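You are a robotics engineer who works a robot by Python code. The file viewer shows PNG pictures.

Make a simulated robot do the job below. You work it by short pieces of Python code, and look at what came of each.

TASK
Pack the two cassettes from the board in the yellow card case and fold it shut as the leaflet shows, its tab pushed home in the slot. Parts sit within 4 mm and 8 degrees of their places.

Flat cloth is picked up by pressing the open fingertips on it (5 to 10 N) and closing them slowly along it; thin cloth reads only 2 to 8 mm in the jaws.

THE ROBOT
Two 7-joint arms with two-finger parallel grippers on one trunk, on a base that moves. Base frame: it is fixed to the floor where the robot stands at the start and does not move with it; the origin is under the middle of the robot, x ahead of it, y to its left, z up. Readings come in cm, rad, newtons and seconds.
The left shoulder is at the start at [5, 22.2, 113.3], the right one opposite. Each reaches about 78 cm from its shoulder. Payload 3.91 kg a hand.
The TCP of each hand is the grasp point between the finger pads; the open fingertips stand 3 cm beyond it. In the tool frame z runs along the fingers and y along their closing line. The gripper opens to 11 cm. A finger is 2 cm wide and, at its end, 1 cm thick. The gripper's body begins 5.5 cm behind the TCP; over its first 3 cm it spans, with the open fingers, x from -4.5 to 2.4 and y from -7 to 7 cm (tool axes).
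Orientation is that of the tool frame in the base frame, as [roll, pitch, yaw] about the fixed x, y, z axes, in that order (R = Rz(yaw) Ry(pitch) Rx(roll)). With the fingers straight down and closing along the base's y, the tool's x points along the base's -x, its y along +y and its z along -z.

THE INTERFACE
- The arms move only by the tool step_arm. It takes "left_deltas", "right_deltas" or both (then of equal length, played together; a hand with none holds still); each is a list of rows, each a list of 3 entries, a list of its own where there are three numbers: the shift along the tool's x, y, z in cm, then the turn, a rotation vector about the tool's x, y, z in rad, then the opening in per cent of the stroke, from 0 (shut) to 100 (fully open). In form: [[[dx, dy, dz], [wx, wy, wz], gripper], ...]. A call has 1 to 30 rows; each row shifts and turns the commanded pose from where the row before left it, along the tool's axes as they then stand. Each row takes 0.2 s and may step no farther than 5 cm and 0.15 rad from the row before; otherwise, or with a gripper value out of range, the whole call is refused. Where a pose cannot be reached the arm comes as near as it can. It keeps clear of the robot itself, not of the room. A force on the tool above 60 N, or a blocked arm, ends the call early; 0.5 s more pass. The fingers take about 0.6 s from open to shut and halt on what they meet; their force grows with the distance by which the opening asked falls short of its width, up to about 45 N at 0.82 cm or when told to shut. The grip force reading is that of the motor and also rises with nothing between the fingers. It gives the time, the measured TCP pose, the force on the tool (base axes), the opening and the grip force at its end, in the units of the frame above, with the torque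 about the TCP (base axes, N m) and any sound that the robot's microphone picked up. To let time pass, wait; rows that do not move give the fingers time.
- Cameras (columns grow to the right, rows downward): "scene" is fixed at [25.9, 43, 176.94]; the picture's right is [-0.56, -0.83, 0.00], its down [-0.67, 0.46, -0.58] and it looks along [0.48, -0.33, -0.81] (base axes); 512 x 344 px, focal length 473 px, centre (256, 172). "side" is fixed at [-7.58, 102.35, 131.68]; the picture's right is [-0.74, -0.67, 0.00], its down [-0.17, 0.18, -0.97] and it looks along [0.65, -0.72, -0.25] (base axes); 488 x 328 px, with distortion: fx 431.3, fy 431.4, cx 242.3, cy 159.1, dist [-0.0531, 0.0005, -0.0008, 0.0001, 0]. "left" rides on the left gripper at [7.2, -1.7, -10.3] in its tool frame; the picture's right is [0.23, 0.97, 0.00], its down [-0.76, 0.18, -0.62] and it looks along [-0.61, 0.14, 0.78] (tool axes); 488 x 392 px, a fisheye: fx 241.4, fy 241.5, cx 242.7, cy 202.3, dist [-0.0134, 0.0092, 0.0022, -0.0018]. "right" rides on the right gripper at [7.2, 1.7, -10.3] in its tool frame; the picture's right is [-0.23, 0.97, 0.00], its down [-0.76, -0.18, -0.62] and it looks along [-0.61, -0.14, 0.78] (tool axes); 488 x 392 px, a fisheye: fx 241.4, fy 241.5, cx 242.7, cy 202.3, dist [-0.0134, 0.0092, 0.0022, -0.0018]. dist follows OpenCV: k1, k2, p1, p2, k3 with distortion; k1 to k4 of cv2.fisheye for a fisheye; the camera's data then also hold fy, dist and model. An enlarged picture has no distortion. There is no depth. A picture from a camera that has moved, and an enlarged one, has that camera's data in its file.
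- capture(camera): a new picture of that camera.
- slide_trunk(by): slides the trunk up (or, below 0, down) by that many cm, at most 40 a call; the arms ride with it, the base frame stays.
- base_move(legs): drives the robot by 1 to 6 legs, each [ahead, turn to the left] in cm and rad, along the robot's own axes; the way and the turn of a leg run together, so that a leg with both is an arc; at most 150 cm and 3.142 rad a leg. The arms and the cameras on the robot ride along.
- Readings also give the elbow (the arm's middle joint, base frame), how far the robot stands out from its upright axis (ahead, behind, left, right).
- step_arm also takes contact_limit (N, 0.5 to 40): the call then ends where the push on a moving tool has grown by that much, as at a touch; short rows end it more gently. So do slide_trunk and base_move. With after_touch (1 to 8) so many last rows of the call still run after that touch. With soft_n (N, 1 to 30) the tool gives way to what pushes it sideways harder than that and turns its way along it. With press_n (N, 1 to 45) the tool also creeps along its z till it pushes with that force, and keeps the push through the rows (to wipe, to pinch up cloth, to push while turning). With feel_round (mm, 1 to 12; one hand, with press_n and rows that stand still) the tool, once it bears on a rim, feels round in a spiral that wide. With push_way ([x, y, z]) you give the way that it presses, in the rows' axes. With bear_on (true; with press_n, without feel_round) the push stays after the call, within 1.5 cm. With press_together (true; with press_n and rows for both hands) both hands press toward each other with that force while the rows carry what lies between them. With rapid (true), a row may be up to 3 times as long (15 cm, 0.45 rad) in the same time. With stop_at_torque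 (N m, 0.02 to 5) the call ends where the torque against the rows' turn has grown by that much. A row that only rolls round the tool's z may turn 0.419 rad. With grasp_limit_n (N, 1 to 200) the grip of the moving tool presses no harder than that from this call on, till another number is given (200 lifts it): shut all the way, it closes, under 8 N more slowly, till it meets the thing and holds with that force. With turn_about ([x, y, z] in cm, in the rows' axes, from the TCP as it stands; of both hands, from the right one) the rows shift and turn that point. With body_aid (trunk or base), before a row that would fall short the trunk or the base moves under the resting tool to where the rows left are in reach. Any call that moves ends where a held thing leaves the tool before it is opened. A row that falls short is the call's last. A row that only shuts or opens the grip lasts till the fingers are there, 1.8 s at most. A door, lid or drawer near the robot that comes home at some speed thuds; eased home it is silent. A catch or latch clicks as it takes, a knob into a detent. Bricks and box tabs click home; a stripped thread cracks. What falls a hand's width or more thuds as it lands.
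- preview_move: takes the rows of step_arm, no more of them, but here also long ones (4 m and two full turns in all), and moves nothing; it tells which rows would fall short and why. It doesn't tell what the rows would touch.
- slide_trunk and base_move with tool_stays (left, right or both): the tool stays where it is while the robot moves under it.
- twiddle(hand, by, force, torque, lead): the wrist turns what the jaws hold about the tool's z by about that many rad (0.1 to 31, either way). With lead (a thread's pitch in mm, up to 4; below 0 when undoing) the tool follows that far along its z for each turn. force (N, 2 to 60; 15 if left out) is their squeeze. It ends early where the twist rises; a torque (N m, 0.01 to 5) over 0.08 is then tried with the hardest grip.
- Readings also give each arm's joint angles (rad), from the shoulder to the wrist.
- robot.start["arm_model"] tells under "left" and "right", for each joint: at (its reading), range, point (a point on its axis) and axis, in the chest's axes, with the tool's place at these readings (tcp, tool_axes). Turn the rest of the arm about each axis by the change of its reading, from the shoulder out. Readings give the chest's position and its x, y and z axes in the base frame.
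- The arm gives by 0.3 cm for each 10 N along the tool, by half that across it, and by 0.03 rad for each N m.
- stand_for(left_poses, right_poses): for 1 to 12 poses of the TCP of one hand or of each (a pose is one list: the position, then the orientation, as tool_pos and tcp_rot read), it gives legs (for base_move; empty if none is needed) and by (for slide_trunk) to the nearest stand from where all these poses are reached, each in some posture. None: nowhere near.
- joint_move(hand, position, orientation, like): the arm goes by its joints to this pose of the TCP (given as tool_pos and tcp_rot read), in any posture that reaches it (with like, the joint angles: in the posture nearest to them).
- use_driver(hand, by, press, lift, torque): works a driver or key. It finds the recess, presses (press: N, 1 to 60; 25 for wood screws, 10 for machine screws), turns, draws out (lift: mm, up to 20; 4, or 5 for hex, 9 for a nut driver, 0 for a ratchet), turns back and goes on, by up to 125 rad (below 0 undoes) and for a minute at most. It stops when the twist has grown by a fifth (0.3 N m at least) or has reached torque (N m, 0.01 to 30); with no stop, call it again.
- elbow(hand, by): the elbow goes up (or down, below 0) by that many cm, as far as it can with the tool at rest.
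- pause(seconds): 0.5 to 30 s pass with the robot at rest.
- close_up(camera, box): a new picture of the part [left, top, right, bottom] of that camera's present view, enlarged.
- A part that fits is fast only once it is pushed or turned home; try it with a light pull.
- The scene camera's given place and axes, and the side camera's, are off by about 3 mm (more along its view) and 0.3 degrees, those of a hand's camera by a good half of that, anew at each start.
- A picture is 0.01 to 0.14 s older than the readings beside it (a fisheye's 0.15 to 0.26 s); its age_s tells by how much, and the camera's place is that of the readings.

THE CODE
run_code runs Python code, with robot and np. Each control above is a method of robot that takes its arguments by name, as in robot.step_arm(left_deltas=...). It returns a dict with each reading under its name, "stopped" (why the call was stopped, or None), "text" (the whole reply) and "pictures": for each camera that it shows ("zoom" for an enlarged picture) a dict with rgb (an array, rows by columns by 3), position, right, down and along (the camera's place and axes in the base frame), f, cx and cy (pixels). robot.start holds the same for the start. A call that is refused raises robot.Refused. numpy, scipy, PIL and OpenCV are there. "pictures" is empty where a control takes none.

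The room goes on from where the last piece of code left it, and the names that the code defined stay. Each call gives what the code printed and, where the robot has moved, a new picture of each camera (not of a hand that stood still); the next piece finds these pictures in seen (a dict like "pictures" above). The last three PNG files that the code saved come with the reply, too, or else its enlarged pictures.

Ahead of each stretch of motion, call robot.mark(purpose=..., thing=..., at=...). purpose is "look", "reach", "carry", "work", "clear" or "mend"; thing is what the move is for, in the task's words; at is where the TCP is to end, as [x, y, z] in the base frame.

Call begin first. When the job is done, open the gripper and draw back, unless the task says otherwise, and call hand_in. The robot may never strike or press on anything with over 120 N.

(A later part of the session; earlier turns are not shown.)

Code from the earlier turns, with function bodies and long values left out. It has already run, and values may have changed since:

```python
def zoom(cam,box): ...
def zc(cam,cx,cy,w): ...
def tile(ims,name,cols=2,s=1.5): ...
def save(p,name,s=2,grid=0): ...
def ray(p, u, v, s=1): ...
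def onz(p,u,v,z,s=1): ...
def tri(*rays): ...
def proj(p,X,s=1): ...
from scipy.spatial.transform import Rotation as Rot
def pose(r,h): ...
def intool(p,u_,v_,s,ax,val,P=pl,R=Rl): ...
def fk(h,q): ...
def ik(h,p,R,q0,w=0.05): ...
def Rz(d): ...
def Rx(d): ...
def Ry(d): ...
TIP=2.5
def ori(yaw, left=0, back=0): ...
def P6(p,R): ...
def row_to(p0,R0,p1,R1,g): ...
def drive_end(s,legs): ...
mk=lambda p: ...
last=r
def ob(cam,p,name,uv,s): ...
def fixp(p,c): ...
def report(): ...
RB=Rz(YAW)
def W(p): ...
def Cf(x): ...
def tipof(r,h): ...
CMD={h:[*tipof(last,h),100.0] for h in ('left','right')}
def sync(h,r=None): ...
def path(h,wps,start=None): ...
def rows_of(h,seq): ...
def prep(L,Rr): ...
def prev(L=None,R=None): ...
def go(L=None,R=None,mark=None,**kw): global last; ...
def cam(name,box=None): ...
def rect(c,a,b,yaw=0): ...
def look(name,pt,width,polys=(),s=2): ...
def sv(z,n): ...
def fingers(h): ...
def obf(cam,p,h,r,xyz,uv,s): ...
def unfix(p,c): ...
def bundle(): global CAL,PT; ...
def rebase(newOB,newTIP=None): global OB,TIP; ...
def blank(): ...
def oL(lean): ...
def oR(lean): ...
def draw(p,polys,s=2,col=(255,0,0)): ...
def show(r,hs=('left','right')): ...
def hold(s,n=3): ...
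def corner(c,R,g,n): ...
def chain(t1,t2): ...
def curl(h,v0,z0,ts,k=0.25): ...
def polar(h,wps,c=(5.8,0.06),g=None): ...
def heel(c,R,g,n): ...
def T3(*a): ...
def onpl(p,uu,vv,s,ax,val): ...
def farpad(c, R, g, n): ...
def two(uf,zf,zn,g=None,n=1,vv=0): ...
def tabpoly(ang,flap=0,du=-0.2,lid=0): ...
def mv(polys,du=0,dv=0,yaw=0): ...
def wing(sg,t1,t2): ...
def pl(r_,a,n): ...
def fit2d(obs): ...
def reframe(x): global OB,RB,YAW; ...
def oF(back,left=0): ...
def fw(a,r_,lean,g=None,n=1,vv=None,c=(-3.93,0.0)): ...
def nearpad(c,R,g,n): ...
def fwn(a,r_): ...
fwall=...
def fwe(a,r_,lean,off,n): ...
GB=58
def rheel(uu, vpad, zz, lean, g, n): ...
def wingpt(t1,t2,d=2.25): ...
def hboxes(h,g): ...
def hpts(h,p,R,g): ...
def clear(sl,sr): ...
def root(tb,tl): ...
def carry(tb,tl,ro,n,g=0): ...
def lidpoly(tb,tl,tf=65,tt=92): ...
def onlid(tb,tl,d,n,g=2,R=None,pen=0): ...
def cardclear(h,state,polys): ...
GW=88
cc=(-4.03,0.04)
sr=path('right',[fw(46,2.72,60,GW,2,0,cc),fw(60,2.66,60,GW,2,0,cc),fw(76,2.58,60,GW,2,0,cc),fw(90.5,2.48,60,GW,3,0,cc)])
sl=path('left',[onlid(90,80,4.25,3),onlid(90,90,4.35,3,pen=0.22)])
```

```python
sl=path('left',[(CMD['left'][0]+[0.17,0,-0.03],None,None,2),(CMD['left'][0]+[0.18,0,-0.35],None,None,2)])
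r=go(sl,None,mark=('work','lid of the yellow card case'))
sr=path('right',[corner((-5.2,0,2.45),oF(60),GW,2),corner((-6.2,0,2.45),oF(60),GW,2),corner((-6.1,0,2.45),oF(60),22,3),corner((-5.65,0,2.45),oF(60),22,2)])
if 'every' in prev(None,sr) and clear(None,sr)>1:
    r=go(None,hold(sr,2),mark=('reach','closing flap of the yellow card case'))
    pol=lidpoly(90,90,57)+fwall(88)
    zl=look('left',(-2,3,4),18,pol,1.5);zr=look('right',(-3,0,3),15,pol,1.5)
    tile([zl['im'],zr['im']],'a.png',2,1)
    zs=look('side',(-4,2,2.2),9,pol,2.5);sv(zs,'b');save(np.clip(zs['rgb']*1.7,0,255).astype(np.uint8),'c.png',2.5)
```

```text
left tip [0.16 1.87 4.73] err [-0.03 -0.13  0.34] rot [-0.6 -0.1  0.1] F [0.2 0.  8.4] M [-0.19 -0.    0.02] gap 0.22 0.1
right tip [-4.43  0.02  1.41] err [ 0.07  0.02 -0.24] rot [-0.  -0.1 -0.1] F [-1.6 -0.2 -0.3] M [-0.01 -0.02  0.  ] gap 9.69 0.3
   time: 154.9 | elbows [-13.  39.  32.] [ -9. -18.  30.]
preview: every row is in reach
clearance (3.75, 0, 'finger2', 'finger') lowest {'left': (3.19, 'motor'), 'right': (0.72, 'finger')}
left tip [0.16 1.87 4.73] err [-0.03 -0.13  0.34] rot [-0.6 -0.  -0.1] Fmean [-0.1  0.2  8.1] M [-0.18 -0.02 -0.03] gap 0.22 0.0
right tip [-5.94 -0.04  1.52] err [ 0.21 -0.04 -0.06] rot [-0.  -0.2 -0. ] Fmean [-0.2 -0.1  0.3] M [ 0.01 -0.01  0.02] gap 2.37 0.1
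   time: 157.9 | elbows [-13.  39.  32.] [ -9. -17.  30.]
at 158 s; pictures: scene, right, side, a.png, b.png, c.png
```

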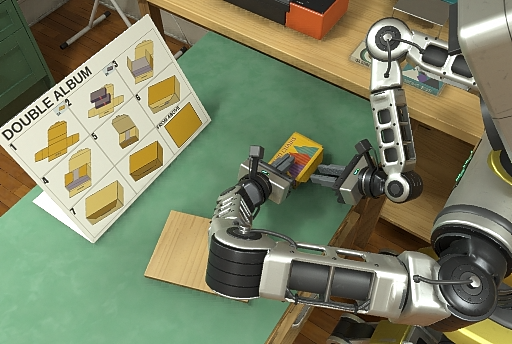

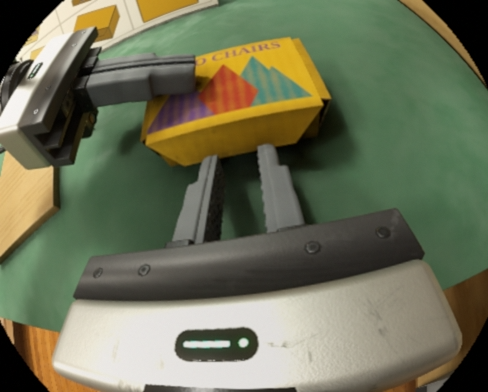

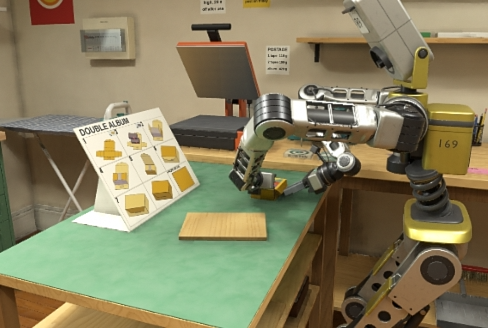

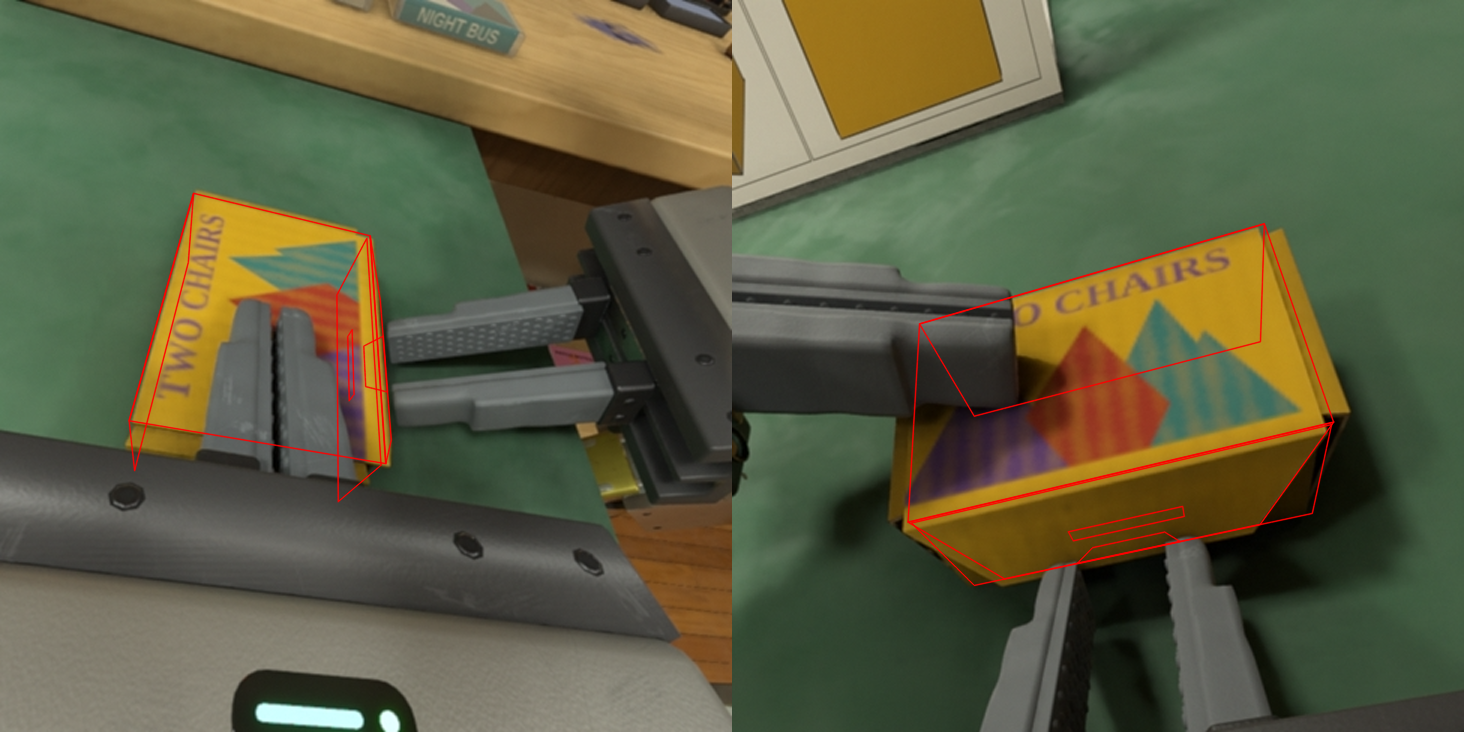

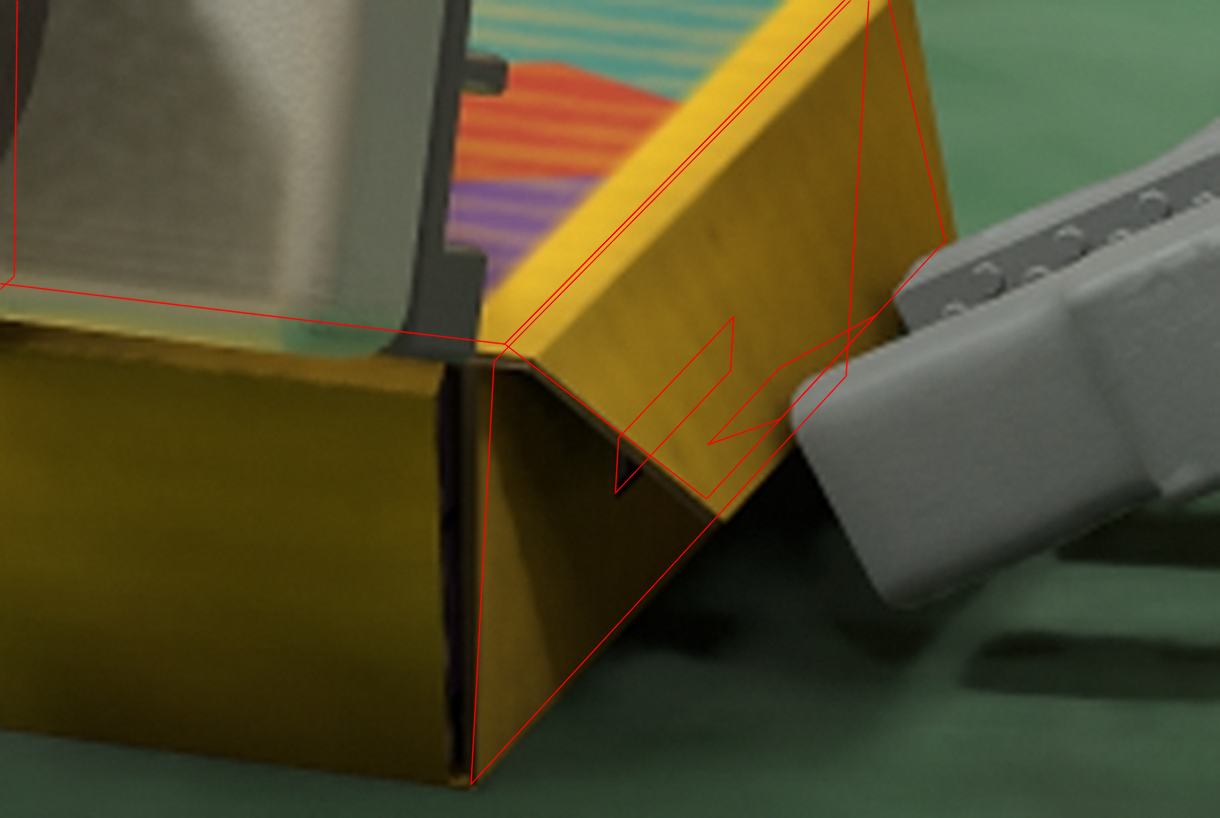

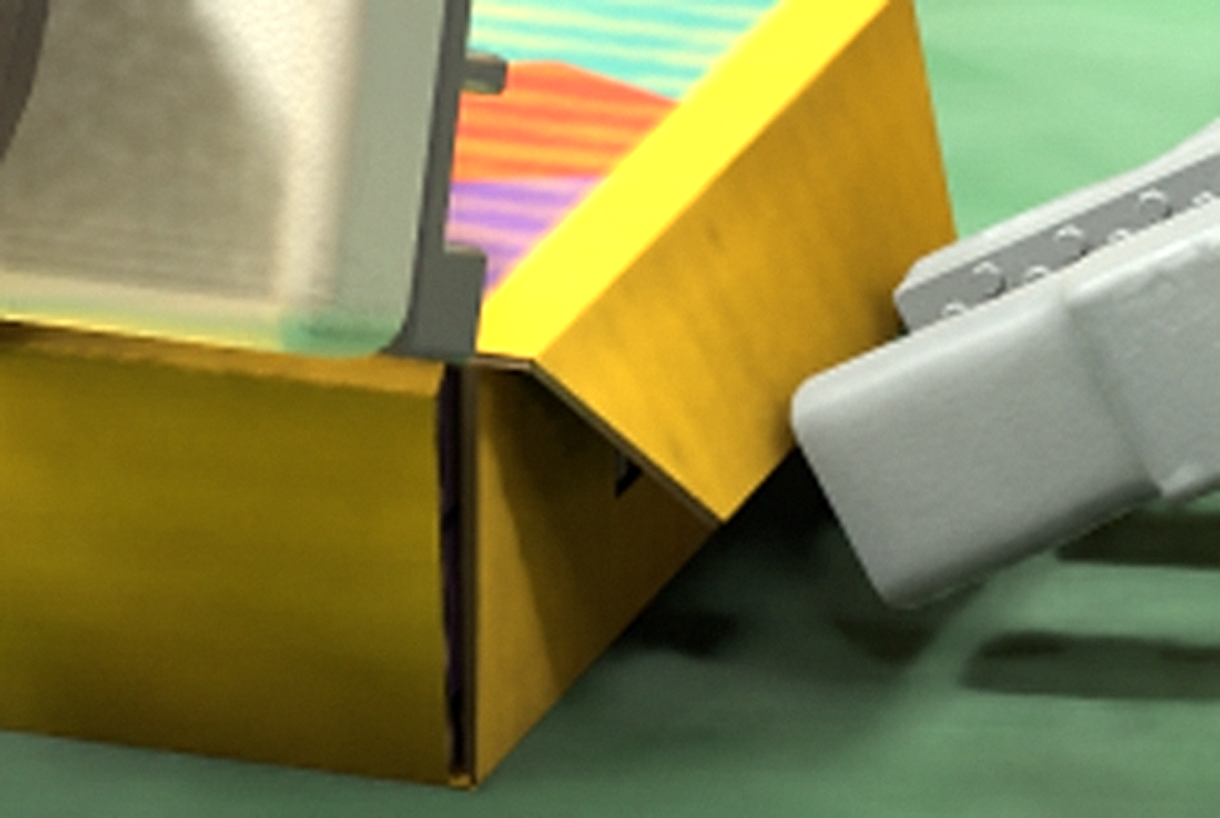

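```python
sr=path('right',[corner((-5.3,0,2.32),oF(60),22,1),corner((-4.85,0,2.1),oF(60),22,2),corner((-4.42,0,2.05),oF(60),22,3)])
r=go(None,hold(sr,3),mark=('work','tab of the yellow card case'))
pol=lidpoly(90,90,90)+fwall(90)
zr=look('right',(-3,0,3),15,[],2);sv(zr,'a')
zs=look('side',(-4,2,2.2),9,pol,2.5);sv(zs,'b')
```

```text
left tip [0.17 1.88 4.73] err [-0.02 -0.12  0.34] rot [-0.6 -0.1  0.1] Fmean [ 0.2 -0.1  7.7] M [-0.19 -0.    0.02] gap 0.22 0.0
right tip [-4.81  0.01  1.08] err [ 0.11  0.01 -0.1 ] rot [-0.  -0.1  0.1] Fmean [-2.1 -0.2 -1.1] M [-0.01  0.07 -0.02] gap 2.37 0.0
   time: 159.8 | heard: click | elbows [-13.  39.  32.] [ -9. -18.  30.]
at 160 s; pictures: scene, right, side, a.png, b.png
```

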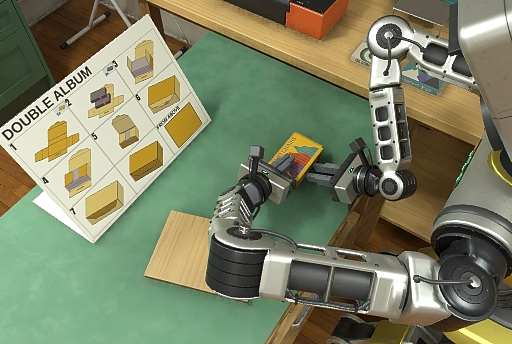

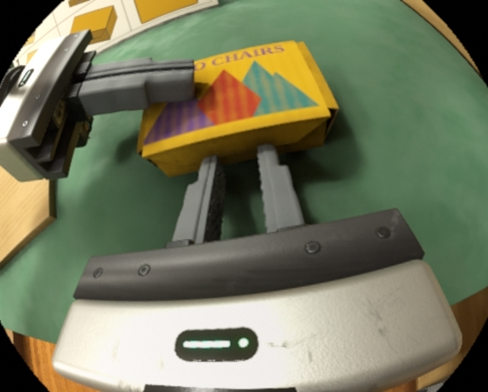

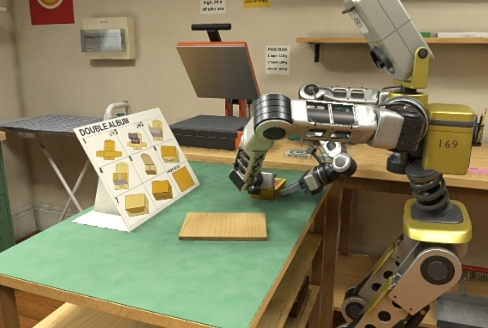

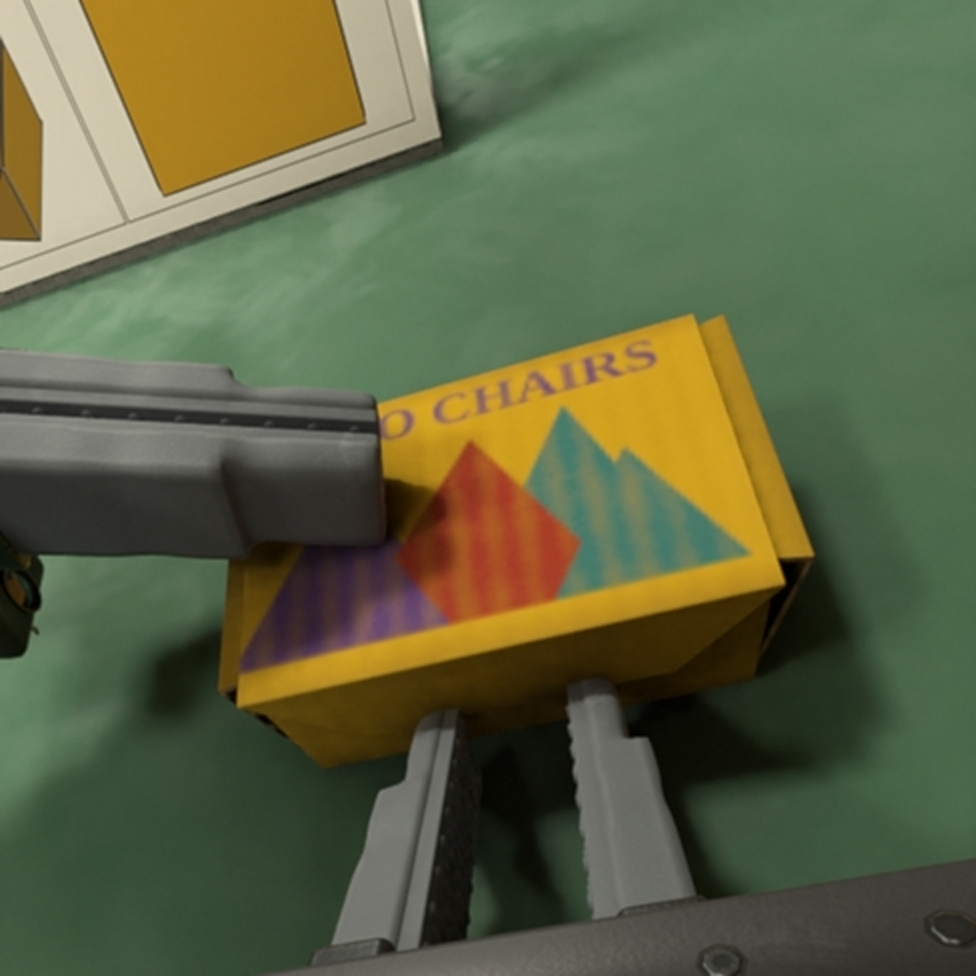

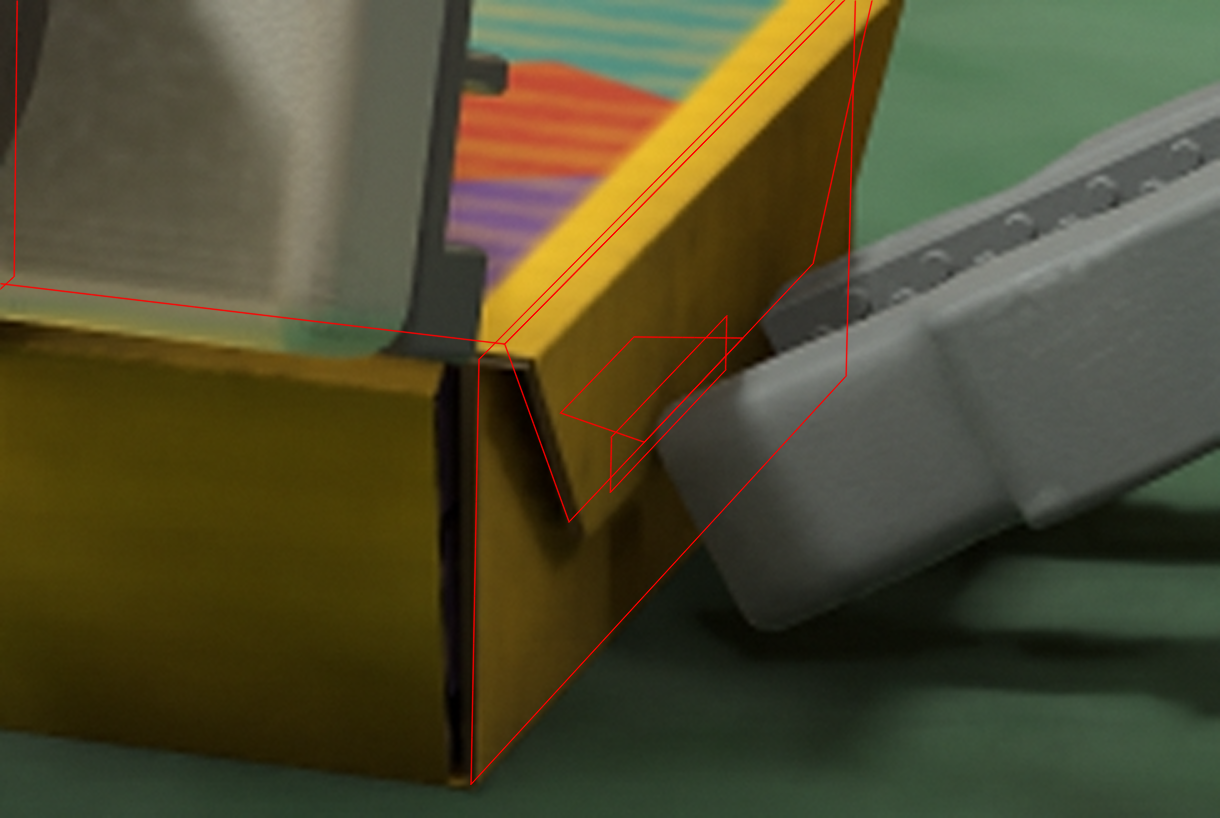

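```python
sr=path('right',[corner((-4.17,0,2.03),oF(60),22,2)])
r=go(None,hold(sr,4),mark=('work','tab of the yellow card case'))
sr=path('right',[corner((-6.0,-0.2,2.3),oF(60),22,2),corner((-7.2,-4.0,3.2),Rz(12)@oF(59),22,3)])
r=go(None,sr,mark=('clear','tab of the yellow card case'))
pol=lidpoly(90,90,90)+fwall(90)
zr=look('right',(-3,0,3),15,[],2);sv(zr,'a')
zs=look('side',(-4,1,2.2),9,pol,2.5);sv(zs,'b');save(np.clip(zs['rgb']*1.7,0,255).astype(np.uint8),'c.png',2.5)
```

```text
left tip [0.15 1.89 4.72] err [-0.04 -0.11  0.33] rot [-0.6 -0.1  0.1] Fmean [-0.   0.1  7.8] M [-0.21 -0.02  0.  ] gap 0.22 0.0
right tip [-4.67 -0.06  1.21] err [-0.   -0.06  0.04] rot [ 0.  -0.2  0.1] Fmean [-3.9  0.3  0.9] M [-0.   -0.01  0.01] gap 2.37 0.1
   time: 161.1 | elbows [-13.  39.  32.] [ -9. -18.  30.]
left tip [0.16 1.87 4.72] err [-0.03 -0.13  0.33] rot [-0.6  0.  -0.2] F [ 0.1 -0.   7.6] M [-0.21 -0.01 -0.02] gap 0.22 0.0
right tip [-7.45 -4.3   2.38] err [ 0.25 -0.2   0.04] rot [-0.2 -0.2 -0.2] F [ 0.4 -0.1  0. ] M [ 0.04 -0.03  0.01] gap 2.37 0.1
   time: 163.1 | elbows [-13.  39.  32.] [-10. -18.  35.]
at 163 s; pictures: scene, right, side, a.png, b.png, c.png
```

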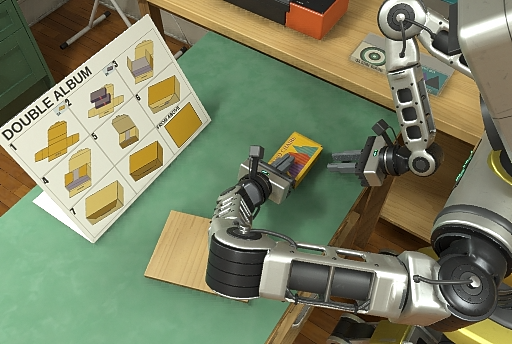

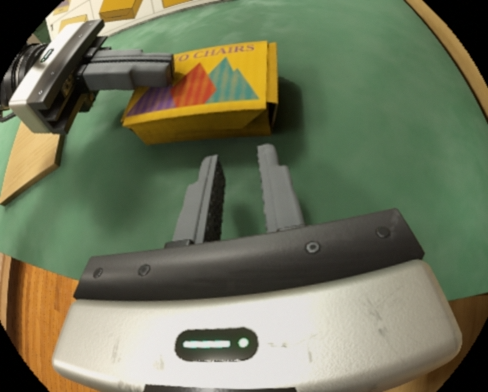

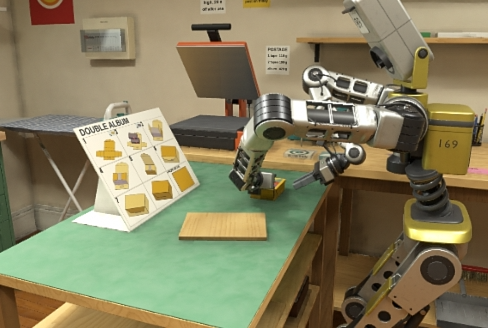

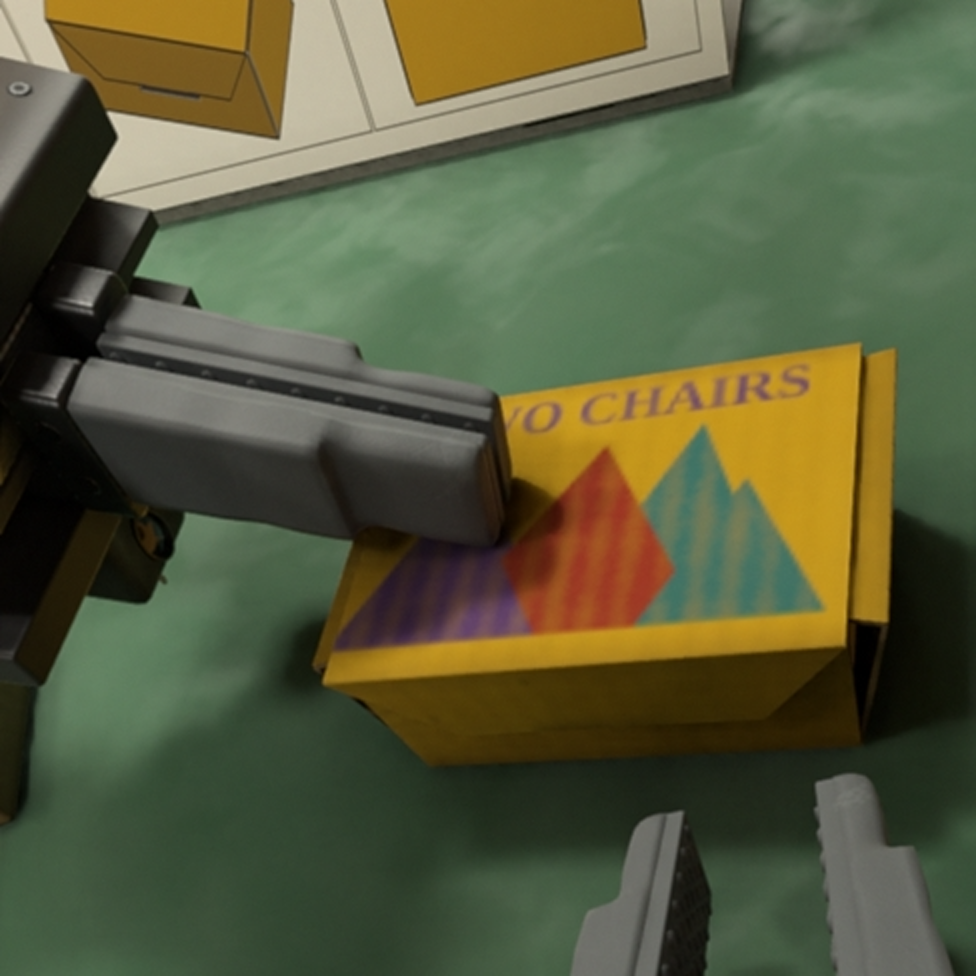

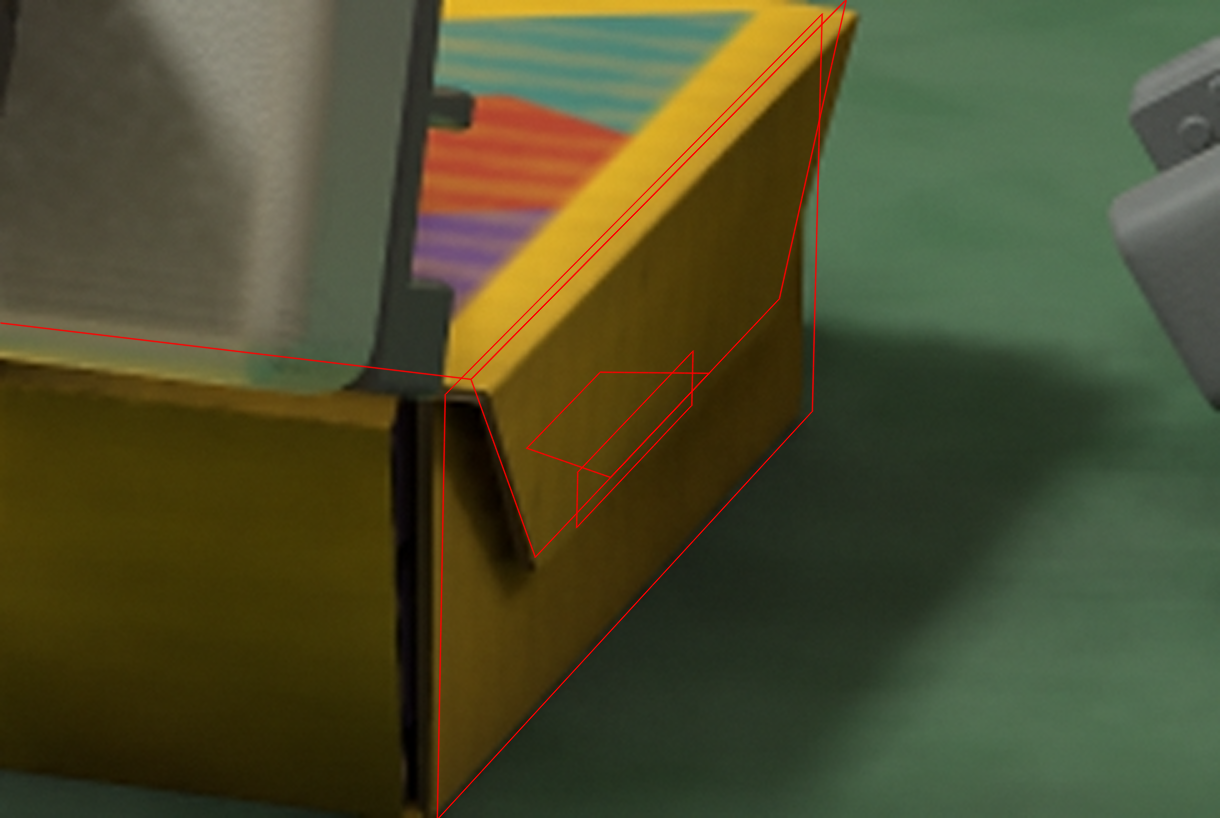

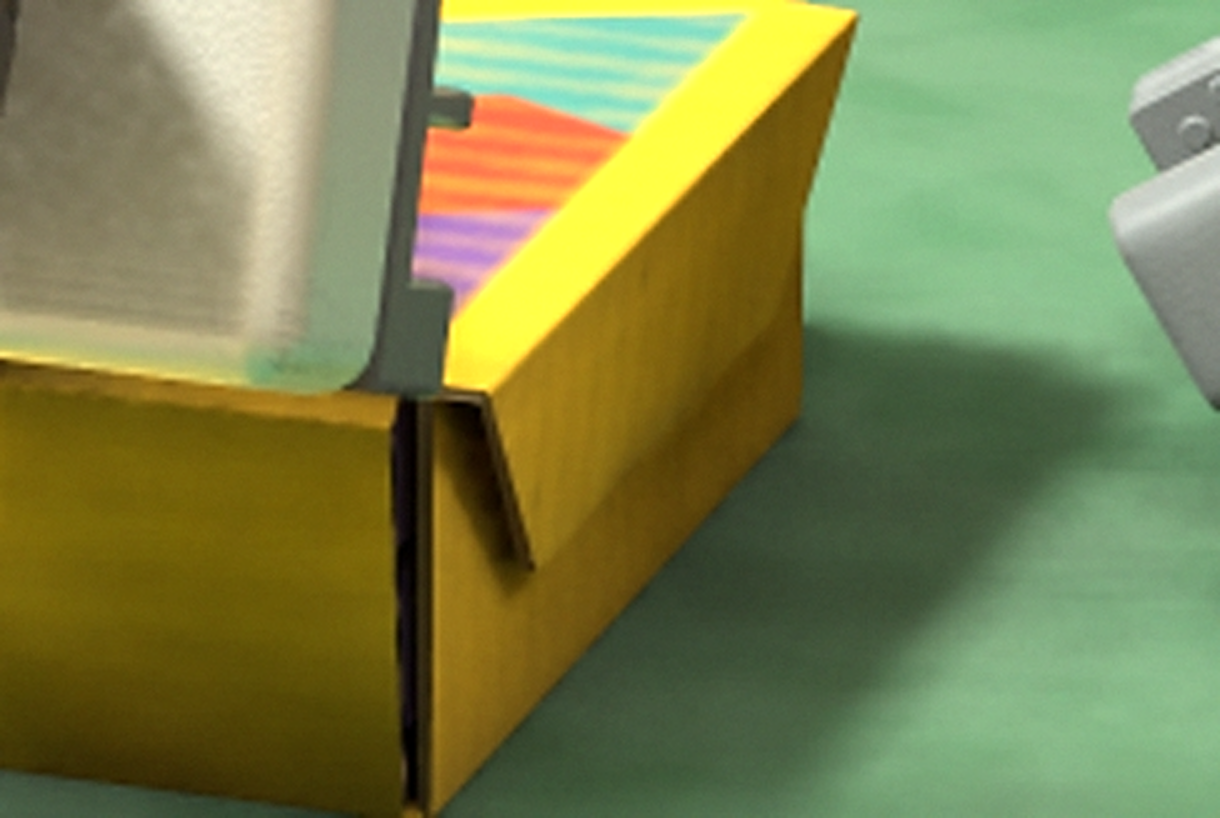

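```python
a=look('scene',[0,0,3],30,[],2);sv(a,'a')
b=look('right',[0,0,2],24,[],2);sv(b,'b')
c=look('left',[0,3,3],24,[],2);sv(c,'c')
```

```text
at 163 s; pictures: a.png, b.png, c.png
```

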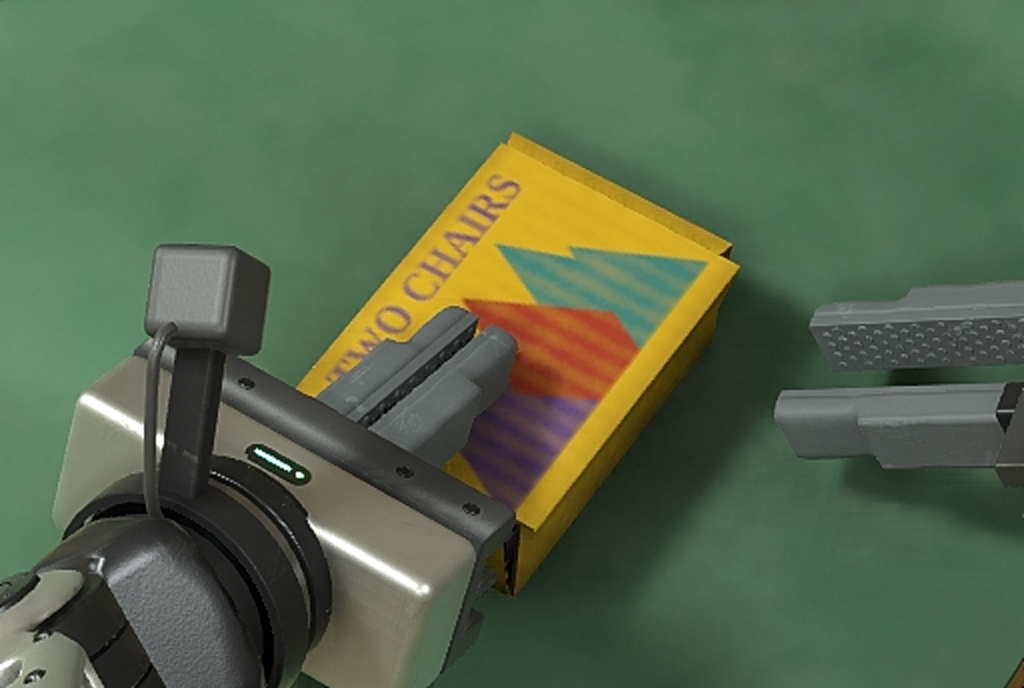

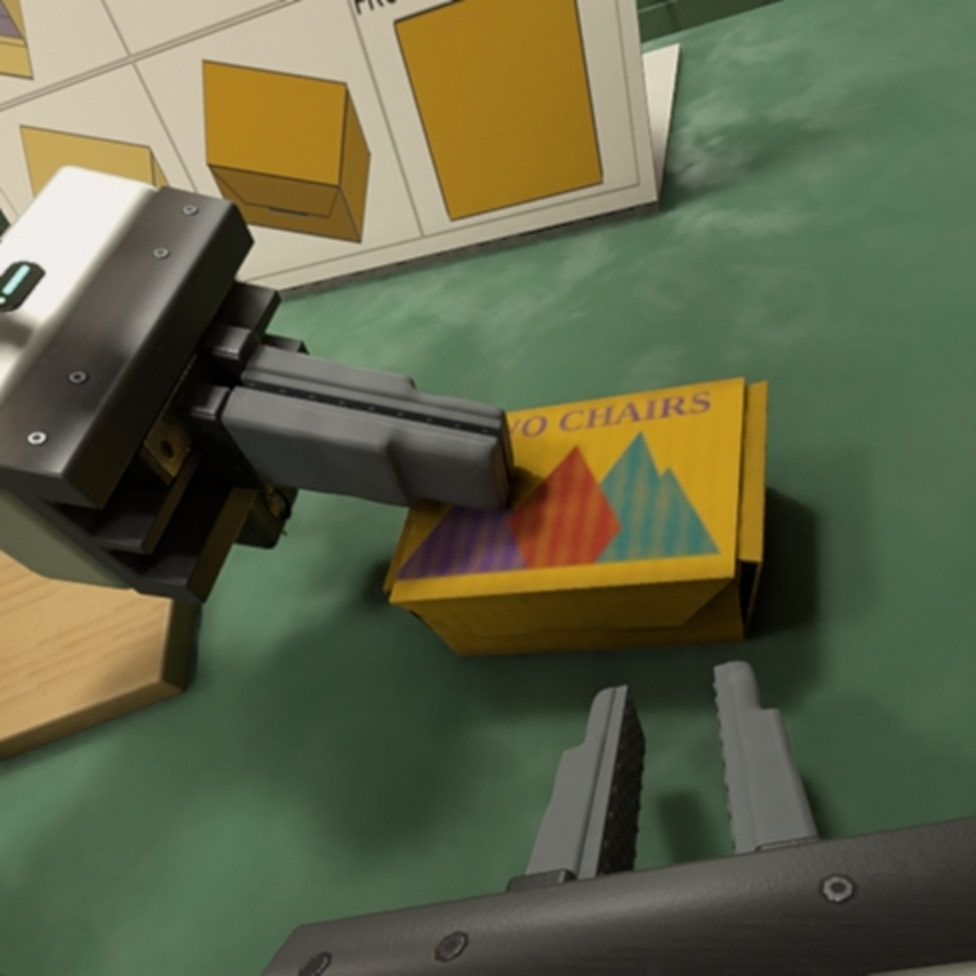

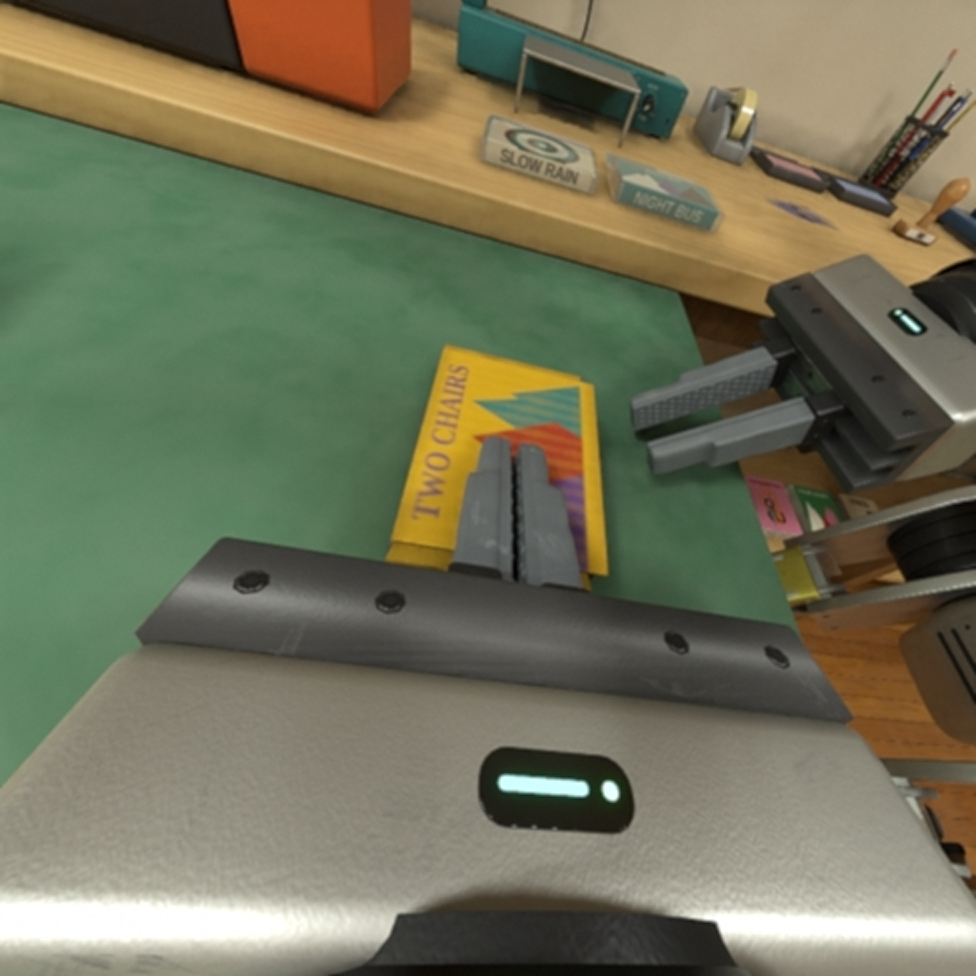

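```python
L=path('left',[((0.15,2.6,5.5),oL(68),2,2),((0.05,6.6,5.6),oL(57),18,4),corner((0,7.2,4.3),oL(51),22,3),corner((0,6.9,2.9),oL(50),22,3)])
R=path('right',[((-6.6,-7.6,2.5),Rz(38)@oF(56),22,4),((-2.6,-8.9,2.3),Rz(68)@oF(52),22,4),corner((-0.1,-6.9,2.9),oR(50),22,4)])
print(np.round(Rz(90)@oF(50),2),np.round(oR(50),2))
def boxclear(h,seq):
    out=[]
    for s_ in seq:
        d=min(np.linalg.norm(np.maximum(np.abs(P_-np.array([-.15,0,2]))-np.array([4.15,6.3,2]),0),axis=1).min() for n,P_ in hpts(h,*s_))
        out.append(round(float(d),2))
    return out
print(boxclear('left',L));print(boxclear('right',R))
print(max(np.linalg.norm(r[1]) for r in rows_of('right',R)))
prev(L,R);clear(L,R)
```

```text
[[ 0.    1.    0.  ]
 [ 0.64 -0.    0.77]
 [ 0.77  0.   -0.64]] [[-0.    1.    0.  ]
 [ 0.64  0.    0.77]
 [ 0.77  0.   -0.64]]
[0.18, 0.57, 0.63, 0.69, 0.73, 1.14, 1.47, 1.32, 0.95, 0.88, 0.8, 0.6]
[2.28, 2.22, 2.18, 2.21, 2.1, 1.47, 1.26, 1.23, 1.33, 1.26, 1.02, 0.6]
0.13919541242635652
preview: left hand would fall short: row 9 (row 9: joint 3, 5 at its end (1 is at the shoulder); short by 0.6 cm and 0.017 rad; another posture of the arm reaches the last pose; with body_aid the robot looks for a place from which the rows are in reach)
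right hand would fall short: row 1, 2, 3, 4, 5, 6, 7, 8, 9, 10, 11, 12 (row 1: joint 3, 4, 5 at its end (1 is at the shoulder); short by 1.5 cm and 0.105 rad; another posture of the arm reaches the last pose; with body_aid the robot looks for a place from which the rows are in reach)
clearance (8.84, 0, 'finger', 'finger') lowest {'left': (1.37, 'finger'), 'right': (1.37, 'finger')}
at 163 s; pictures: scene, side
```

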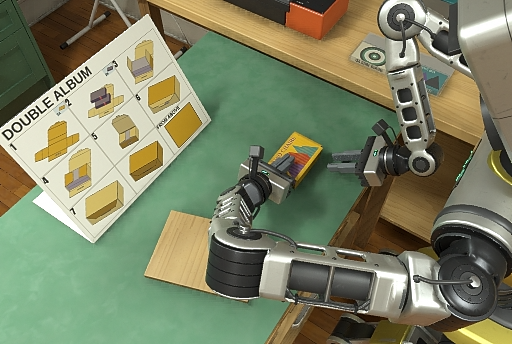

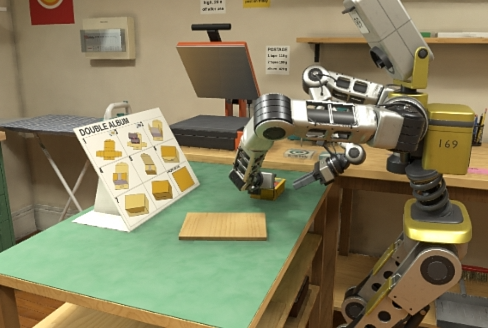

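```python
CP=np.array(last['chest position']);CA=np.array(last['chest axes']).T
def tochest(tip,R,dz=0):
    Rw=RB@R;p=W(tip)-TIP*Rw[:,2];return CA.T@(p-CP-[0,0,dz]),CA.T@Rw
def track(h,seq,dz=0,q=None):
    q=np.array(last[h+'_joint angles']) if q is None else q;E=[];D=[]
    for s_ in seq:
        q2,e=ik(h,*tochest(s_[0],s_[1],dz),q);D.append(np.abs(q2-q).max());q=q2;E.append(e)
    return q,max(E),max(D),E[-1]
for h in CMD:
    p,Rr,_=fk(h,last[h+'_joint angles']);print(p,tochest(*tipof(last,h))[0])
for yaw in (12,20,30,45,60,90):
    for lean in (10,20,30,40,50,60):
        Q=Rz(yaw)@oF(lean)
        s_=path('right',[corner((-0.1,-6.9,2.9),Q,22,8)])
        q,e,d,el=track('right',s_);print(yaw,lean,np.round(q,2),round(e,2),round(el,2),round(d,2))
for yaw in (0,-15,-30):
    for lean in (50,55,60,65):
        Q=Rz(yaw)@oL(lean)
        s_=path('left',[corner((0,7.2,2.9),Q,22,8)])
        q,e,d,el=track('left',s_);print('L',yaw,lean,np.round(q,2),round(e,2),round(el,2),round(d,2))
```

```text
[ 44.28   2.   -22.51] [ 44.29   2.04 -22.57]
[ 33.98  -7.25 -24.34] [ 34.08  -7.42 -24.36]
12 10 [ 2.16  0.33 -2.42  1.94 -1.36  0.76  1.15] 0.0 0.0 0.36
12 20 [ 2.24  0.26 -2.54  2.09 -1.73  0.59  1.55] 0.0 0.0 0.29
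12 30 [ 2.21  0.28 -2.55  2.21 -2.22  0.69  1.99] 0.0 0.0 0.16
12 40 [ 2.13  0.31 -2.55  2.29 -2.58  0.9   2.25] 0.26 0.0 0.1
12 50 [ 1.98  0.36 -2.53  2.34 -2.84  1.16  2.33] 0.65 0.0 0.08
12 60 [ 1.96  0.17 -2.55  2.33 -2.84  1.38  2.5 ] 2.96 2.96 0.03
20 10 [ 2.15  0.36 -2.41  1.94 -1.36  0.76  0.99] 0.0 0.0 0.38
20 20 [ 2.23  0.31 -2.54  2.09 -1.73  0.56  1.37] 0.0 0.0 0.32
20 30 [ 2.2   0.37 -2.55  2.21 -2.26  0.63  1.82] 0.27 0.0 0.19
20 40 [ 2.1   0.43 -2.55  2.3  -2.66  0.82  2.08] 0.62 0.0 0.17
20 50 [ 1.21  0.88 -1.68  2.34 -2.84  1.19  1.38] 2.01 0.72 0.41
20 60 [ 2.03  0.2  -2.55  2.35 -2.84  1.24  2.41] 5.46 5.46 0.06
30 10 [ 2.13  0.39 -2.4   1.94 -1.35  0.76  0.77] 0.0 0.0 0.41
30 20 [ 2.21  0.39 -2.53  2.08 -1.69  0.54  1.1 ] 0.28 0.0 0.37
30 30 [ 2.18  0.47 -2.55  2.2  -2.25  0.55  1.55] 0.63 0.0 0.37
30 40 [ 1.69  0.84 -2.07  2.28 -2.52  0.89  1.32] 1.58 0.0 0.65
30 50 [ 0.42  0.8  -0.81  2.33 -2.74  1.14  0.64] 3.27 0.0 1.46
30 60 [-0.17 -0.1  -0.07  2.33 -2.79  1.22 -0.47] 5.7 0.0 3.16
45 10 [ 2.11  0.44 -2.38  1.92 -1.31  0.77  0.44] 0.36 0.0 0.45
45 20 [ 2.15  0.5  -2.47  2.04 -1.56  0.55  0.63] 0.74 0.0 0.44
45 30 [ 1.82  0.82 -2.12  2.14 -1.99  0.74  0.73] 1.57 0.0 0.87
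45 40 [ 0.82  0.94 -1.07  2.21 -2.25  1.06  0.4 ] 2.5 0.0 1.04
45 50 [ 0.14  0.51 -0.31  2.24 -2.4   1.26 -0.12] 4.32 0.0 2.34
45 60 [-0.05 -0.11  0.1   2.23 -2.47  1.43 -0.75] 5.43 0.0 3.2
60 10 [ 2.06  0.49 -2.32  1.88 -1.28  0.82  0.1 ] 0.79 0.0 0.62
60 20 [ 2.09  0.58 -2.4   1.98 -1.38  0.6   0.14] 1.33 0.0 0.59
60 30 [ 1.13  0.91 -1.29  2.05 -1.87  1.11  0.06] 2.45 0.0 1.11
60 40 [ 0.55  0.8  -0.66  2.1  -2.02  1.22 -0.16] 3.41 0.0 1.95
60 50 [ 0.17  0.34 -0.12  2.1  -2.18  1.47 -0.56] 4.23 0.0 2.73
60 60 [ 0.38  0.98 -0.71  2.08 -1.82  0.63 -0.4 ] 7.22 0.0 2.09
90 10 [ 1.65  0.66 -1.8   1.78 -1.47  1.23 -0.47] 1.66 0.0 1.19
90 20 [ 1.26  0.76 -1.34  1.8  -1.6   1.34 -0.57] 2.15 0.0 1.53
90 30 [ 0.79  0.66 -0.74  1.8  -1.76  1.54 -0.72] 2.62 0.0 2.08
90 40 [ 0.52  0.44 -0.32  1.78 -1.88  1.73 -0.9 ] 3.06 0.0 2.67
90 50 [ 0.42  0.24 -0.06  1.73 -1.94  1.84 -1.06] 3.47 0.0 3.07
90 60 [ 0.69  0.87 -0.86  1.67 -1.14  1.07 -1.22] 7.36 0.0 1.92
L 0 50 [ 1.92  0.55 -2.55  1.73 -2.84 -0.49  1.09] 1.31 1.31 0.08
L 0 55 [ 1.9   0.58 -2.55  1.71 -2.8  -0.56  1.02] 0.0 0.0 0.07
L 0 60 [ 1.85  0.6  -2.55  1.68 -2.69 -0.62  0.88] 0.0 0.0 0.05
L 0 65 [ 1.8   0.61 -2.55  1.64 -2.59 -0.7   0.77] 0.0 0.0 0.03
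L -15 50 [ 1.85  0.43 -2.55  1.5  -2.84 -0.79  0.98] 3.59 3.59 0.09
L -15 55 [ 1.83  0.45 -2.55  1.46 -2.84 -0.87  0.96] 1.71 1.71 0.07
L -15 60 [ 1.8   0.47 -2.55  1.43 -2.83 -0.94  0.93] 0.0 0.0 0.06
L -15 65 [ 1.75  0.47 -2.55  1.38 -2.76 -1.02  0.86] 0.0 0.0 0.05
L -30 50 [ 1.77  0.3  -2.55  1.24 -2.84 -1.1   0.9 ] 6.07 6.07 0.09
L -30 55 [ 1.73  0.3  -2.55  1.17 -2.84 -1.19  0.89] 4.2 4.2 0.08
L -30 60 [ 1.7   0.31 -2.55  1.12 -2.84 -1.27  0.88] 2.28 2.28 0.09
L -30 65 [ 1.67  0.31 -2.55  1.07 -2.84 -1.34  0.87] 0.35 0.35 0.09
at 163 s; pictures: none, as the robot has not moved
```

```python
for yaw in (-10,0,10):
  for left in (-12,-20,-28):
    for back in (15,25,35,45):
        Q=ori(-180+yaw,left,back)
        s_=path('right',[((0,-8.0,2.7),Q,2,10)])
        q,e,d,el=track('right',s_)
        if el<0.05: print(yaw,left,back,np.round(q,2),round(e,2),round(el,2),round(d,2),'v-row',np.round(Q[1],2),'turn',round(np.degrees(np.linalg.norm(Rot.from_matrix(Q@CMD['right'][1].T).as_rotvec()))))
```

```text
-10 -12 15 [ 2.17  0.47 -2.49  2.02 -1.54  0.56  1.55] 0.0 0.0 0.27 v-row [-0.17 -0.96  0.21] turn 49
-10 -12 25 [ 2.2   0.45 -2.55  2.15 -2.09  0.55  2.06] 0.1 0.0 0.18 v-row [-0.17 -0.96  0.21] turn 40
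-10 -12 35 [ 2.14  0.46 -2.55  2.26 -2.52  0.72  2.4 ] 0.3 0.0 0.1 v-row [-0.17 -0.96  0.21] turn 31
-10 -12 45 [ 1.91  0.61 -2.39  2.33 -2.77  1.03  2.34] 0.72 0.0 0.24 v-row [-0.17 -0.96  0.21] turn 23
-10 -20 15 [ 2.12  0.61 -2.46  2.03 -1.52  0.48  1.41] 0.2 0.0 0.33 v-row [-0.16 -0.93  0.34] turn 51
-10 -20 25 [ 2.16  0.59 -2.55  2.15 -2.16  0.44  1.98] 0.4 0.0 0.22 v-row [-0.16 -0.93  0.34] turn 42
-10 -20 35 [ 1.77  0.86 -2.15  2.25 -2.46  0.79  1.88] 0.96 0.0 0.4 v-row [-0.16 -0.93  0.34] turn 33
-10 -20 45 [ 0.78  0.93 -1.17  2.32 -2.71  1.11  1.42] 2.23 0.0 0.59 v-row [-0.16 -0.93  0.34] turn 26
-10 -28 15 [ 1.97  0.79 -2.32  2.02 -1.48  0.5   1.2 ] 0.58 0.0 0.46 v-row [-0.15 -0.87  0.47] turn 54
-10 -28 25 [ 1.62  0.97 -1.92  2.13 -1.99  0.69  1.4 ] 1.11 0.0 0.52 v-row [-0.15 -0.87  0.47] turn 45
-10 -28 35 [ 1.06  1.03 -1.37  2.23 -2.31  0.86  1.35] 1.91 0.0 0.7 v-row [-0.15 -0.87  0.47] turn 37
-10 -28 45 [ 0.24  0.71 -0.52  2.29 -2.54  1.11  0.87] 3.22 0.0 1.57 v-row [-0.15 -0.87  0.47] turn 30
0 -12 15 [ 2.17  0.47 -2.49  2.02 -1.54  0.56  1.38] 0.04 0.0 0.28 v-row [ 0.   -0.98  0.21] turn 45
0 -12 25 [ 2.2   0.45 -2.55  2.15 -2.09  0.55  1.88] 0.21 0.0 0.19 v-row [ 0.   -0.98  0.21] turn 35
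0 -12 35 [ 2.14  0.46 -2.55  2.26 -2.52  0.72  2.22] 0.38 0.0 0.1 v-row [ 0.   -0.98  0.21] turn 25
0 -12 45 [ 1.83  0.68 -2.29  2.33 -2.76  1.06  2.06] 0.84 0.0 0.26 v-row [ 0.   -0.98  0.21] turn 16
0 -20 15 [ 2.12  0.61 -2.46  2.03 -1.52  0.49  1.23] 0.35 0.0 0.34 v-row [ 0.   -0.94  0.34] turn 46
0 -20 25 [ 2.16  0.59 -2.55  2.15 -2.16  0.44  1.8 ] 0.6 0.0 0.22 v-row [ 0.   -0.94  0.34] turn 37
0 -20 35 [ 1.75  0.87 -2.12  2.25 -2.45  0.81  1.69] 1.18 0.0 0.44 v-row [ 0.   -0.94  0.34] turn 28
0 -20 45 [ 0.75  0.92 -1.14  2.32 -2.71  1.12  1.23] 2.39 0.0 0.66 v-row [ 0.   -0.94  0.34] turn 19
0 -28 15 [ 1.94  0.81 -2.27  2.02 -1.5   0.53  1.03] 0.86 0.0 0.55 v-row [ 0.   -0.88  0.47] turn 49
0 -28 25 [ 1.53  0.98 -1.82  2.13 -1.99  0.73  1.2 ] 1.4 0.0 0.58 v-row [ 0.   -0.88  0.47] turn 40
0 -28 35 [ 0.96  1.02 -1.26  2.23 -2.31  0.9   1.13] 2.14 0.0 0.8 v-row [ 0.   -0.88  0.47] turn 32
0 -28 45 [ 0.21  0.67 -0.48  2.29 -2.54  1.14  0.65] 3.4 0.0 1.78 v-row [ 0.   -0.88  0.47] turn 24
10 -12 15 [ 2.17  0.47 -2.49  2.02 -1.54  0.56  1.21] 0.17 0.0 0.29 v-row [ 0.17 -0.96  0.21] turn 43
10 -12 25 [ 2.2   0.45 -2.55  2.15 -2.09  0.55  1.71] 0.31 0.0 0.2 v-row [ 0.17 -0.96  0.21] turn 33
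10 -12 35 [ 2.14  0.46 -2.55  2.26 -2.52  0.72  2.05] 0.46 0.0 0.1 v-row [ 0.17 -0.96  0.21] turn 23
10 -12 45 [ 1.77  0.72 -2.22  2.33 -2.75  1.09  1.82] 0.96 0.0 0.28 v-row [ 0.17 -0.96  0.21] turn 13
10 -20 15 [ 2.12  0.61 -2.46  2.03 -1.52  0.49  1.06] 0.49 0.0 0.36 v-row [ 0.16 -0.93  0.34] turn 44
10 -20 25 [ 1.98  0.75 -2.31  2.15 -2.07  0.63  1.4 ] 0.8 0.0 0.48 v-row [ 0.16 -0.93  0.34] turn 34
10 -20 35 [ 1.71  0.88 -2.07  2.25 -2.45  0.83  1.48] 1.4 0.0 0.48 v-row [ 0.16 -0.93  0.34] turn 25
10 -20 45 [ 0.72  0.91 -1.1   2.32 -2.71  1.12  1.04] 2.55 0.0 0.73 v-row [ 0.16 -0.93  0.34] turn 16
10 -28 15 [ 1.91  0.83 -2.23  2.02 -1.52  0.56  0.86] 1.14 0.0 0.65 v-row [ 0.15 -0.87  0.47] turn 46
10 -28 25 [ 1.44  0.99 -1.72  2.13 -1.99  0.78  0.99] 1.69 0.0 0.65 v-row [ 0.15 -0.87  0.47] turn 37
10 -28 35 [ 0.86  1.   -1.14  2.23 -2.31  0.95  0.9 ] 2.37 0.0 0.91 v-row [ 0.15 -0.87  0.47] turn 29
10 -28 45 [ 0.19  0.65 -0.46  2.29 -2.55  1.15  0.45] 3.58 0.0 1.96 v-row [ 0.15 -0.87  0.47] turn 22
at 163 s; pictures: none, as the robot has not moved
```

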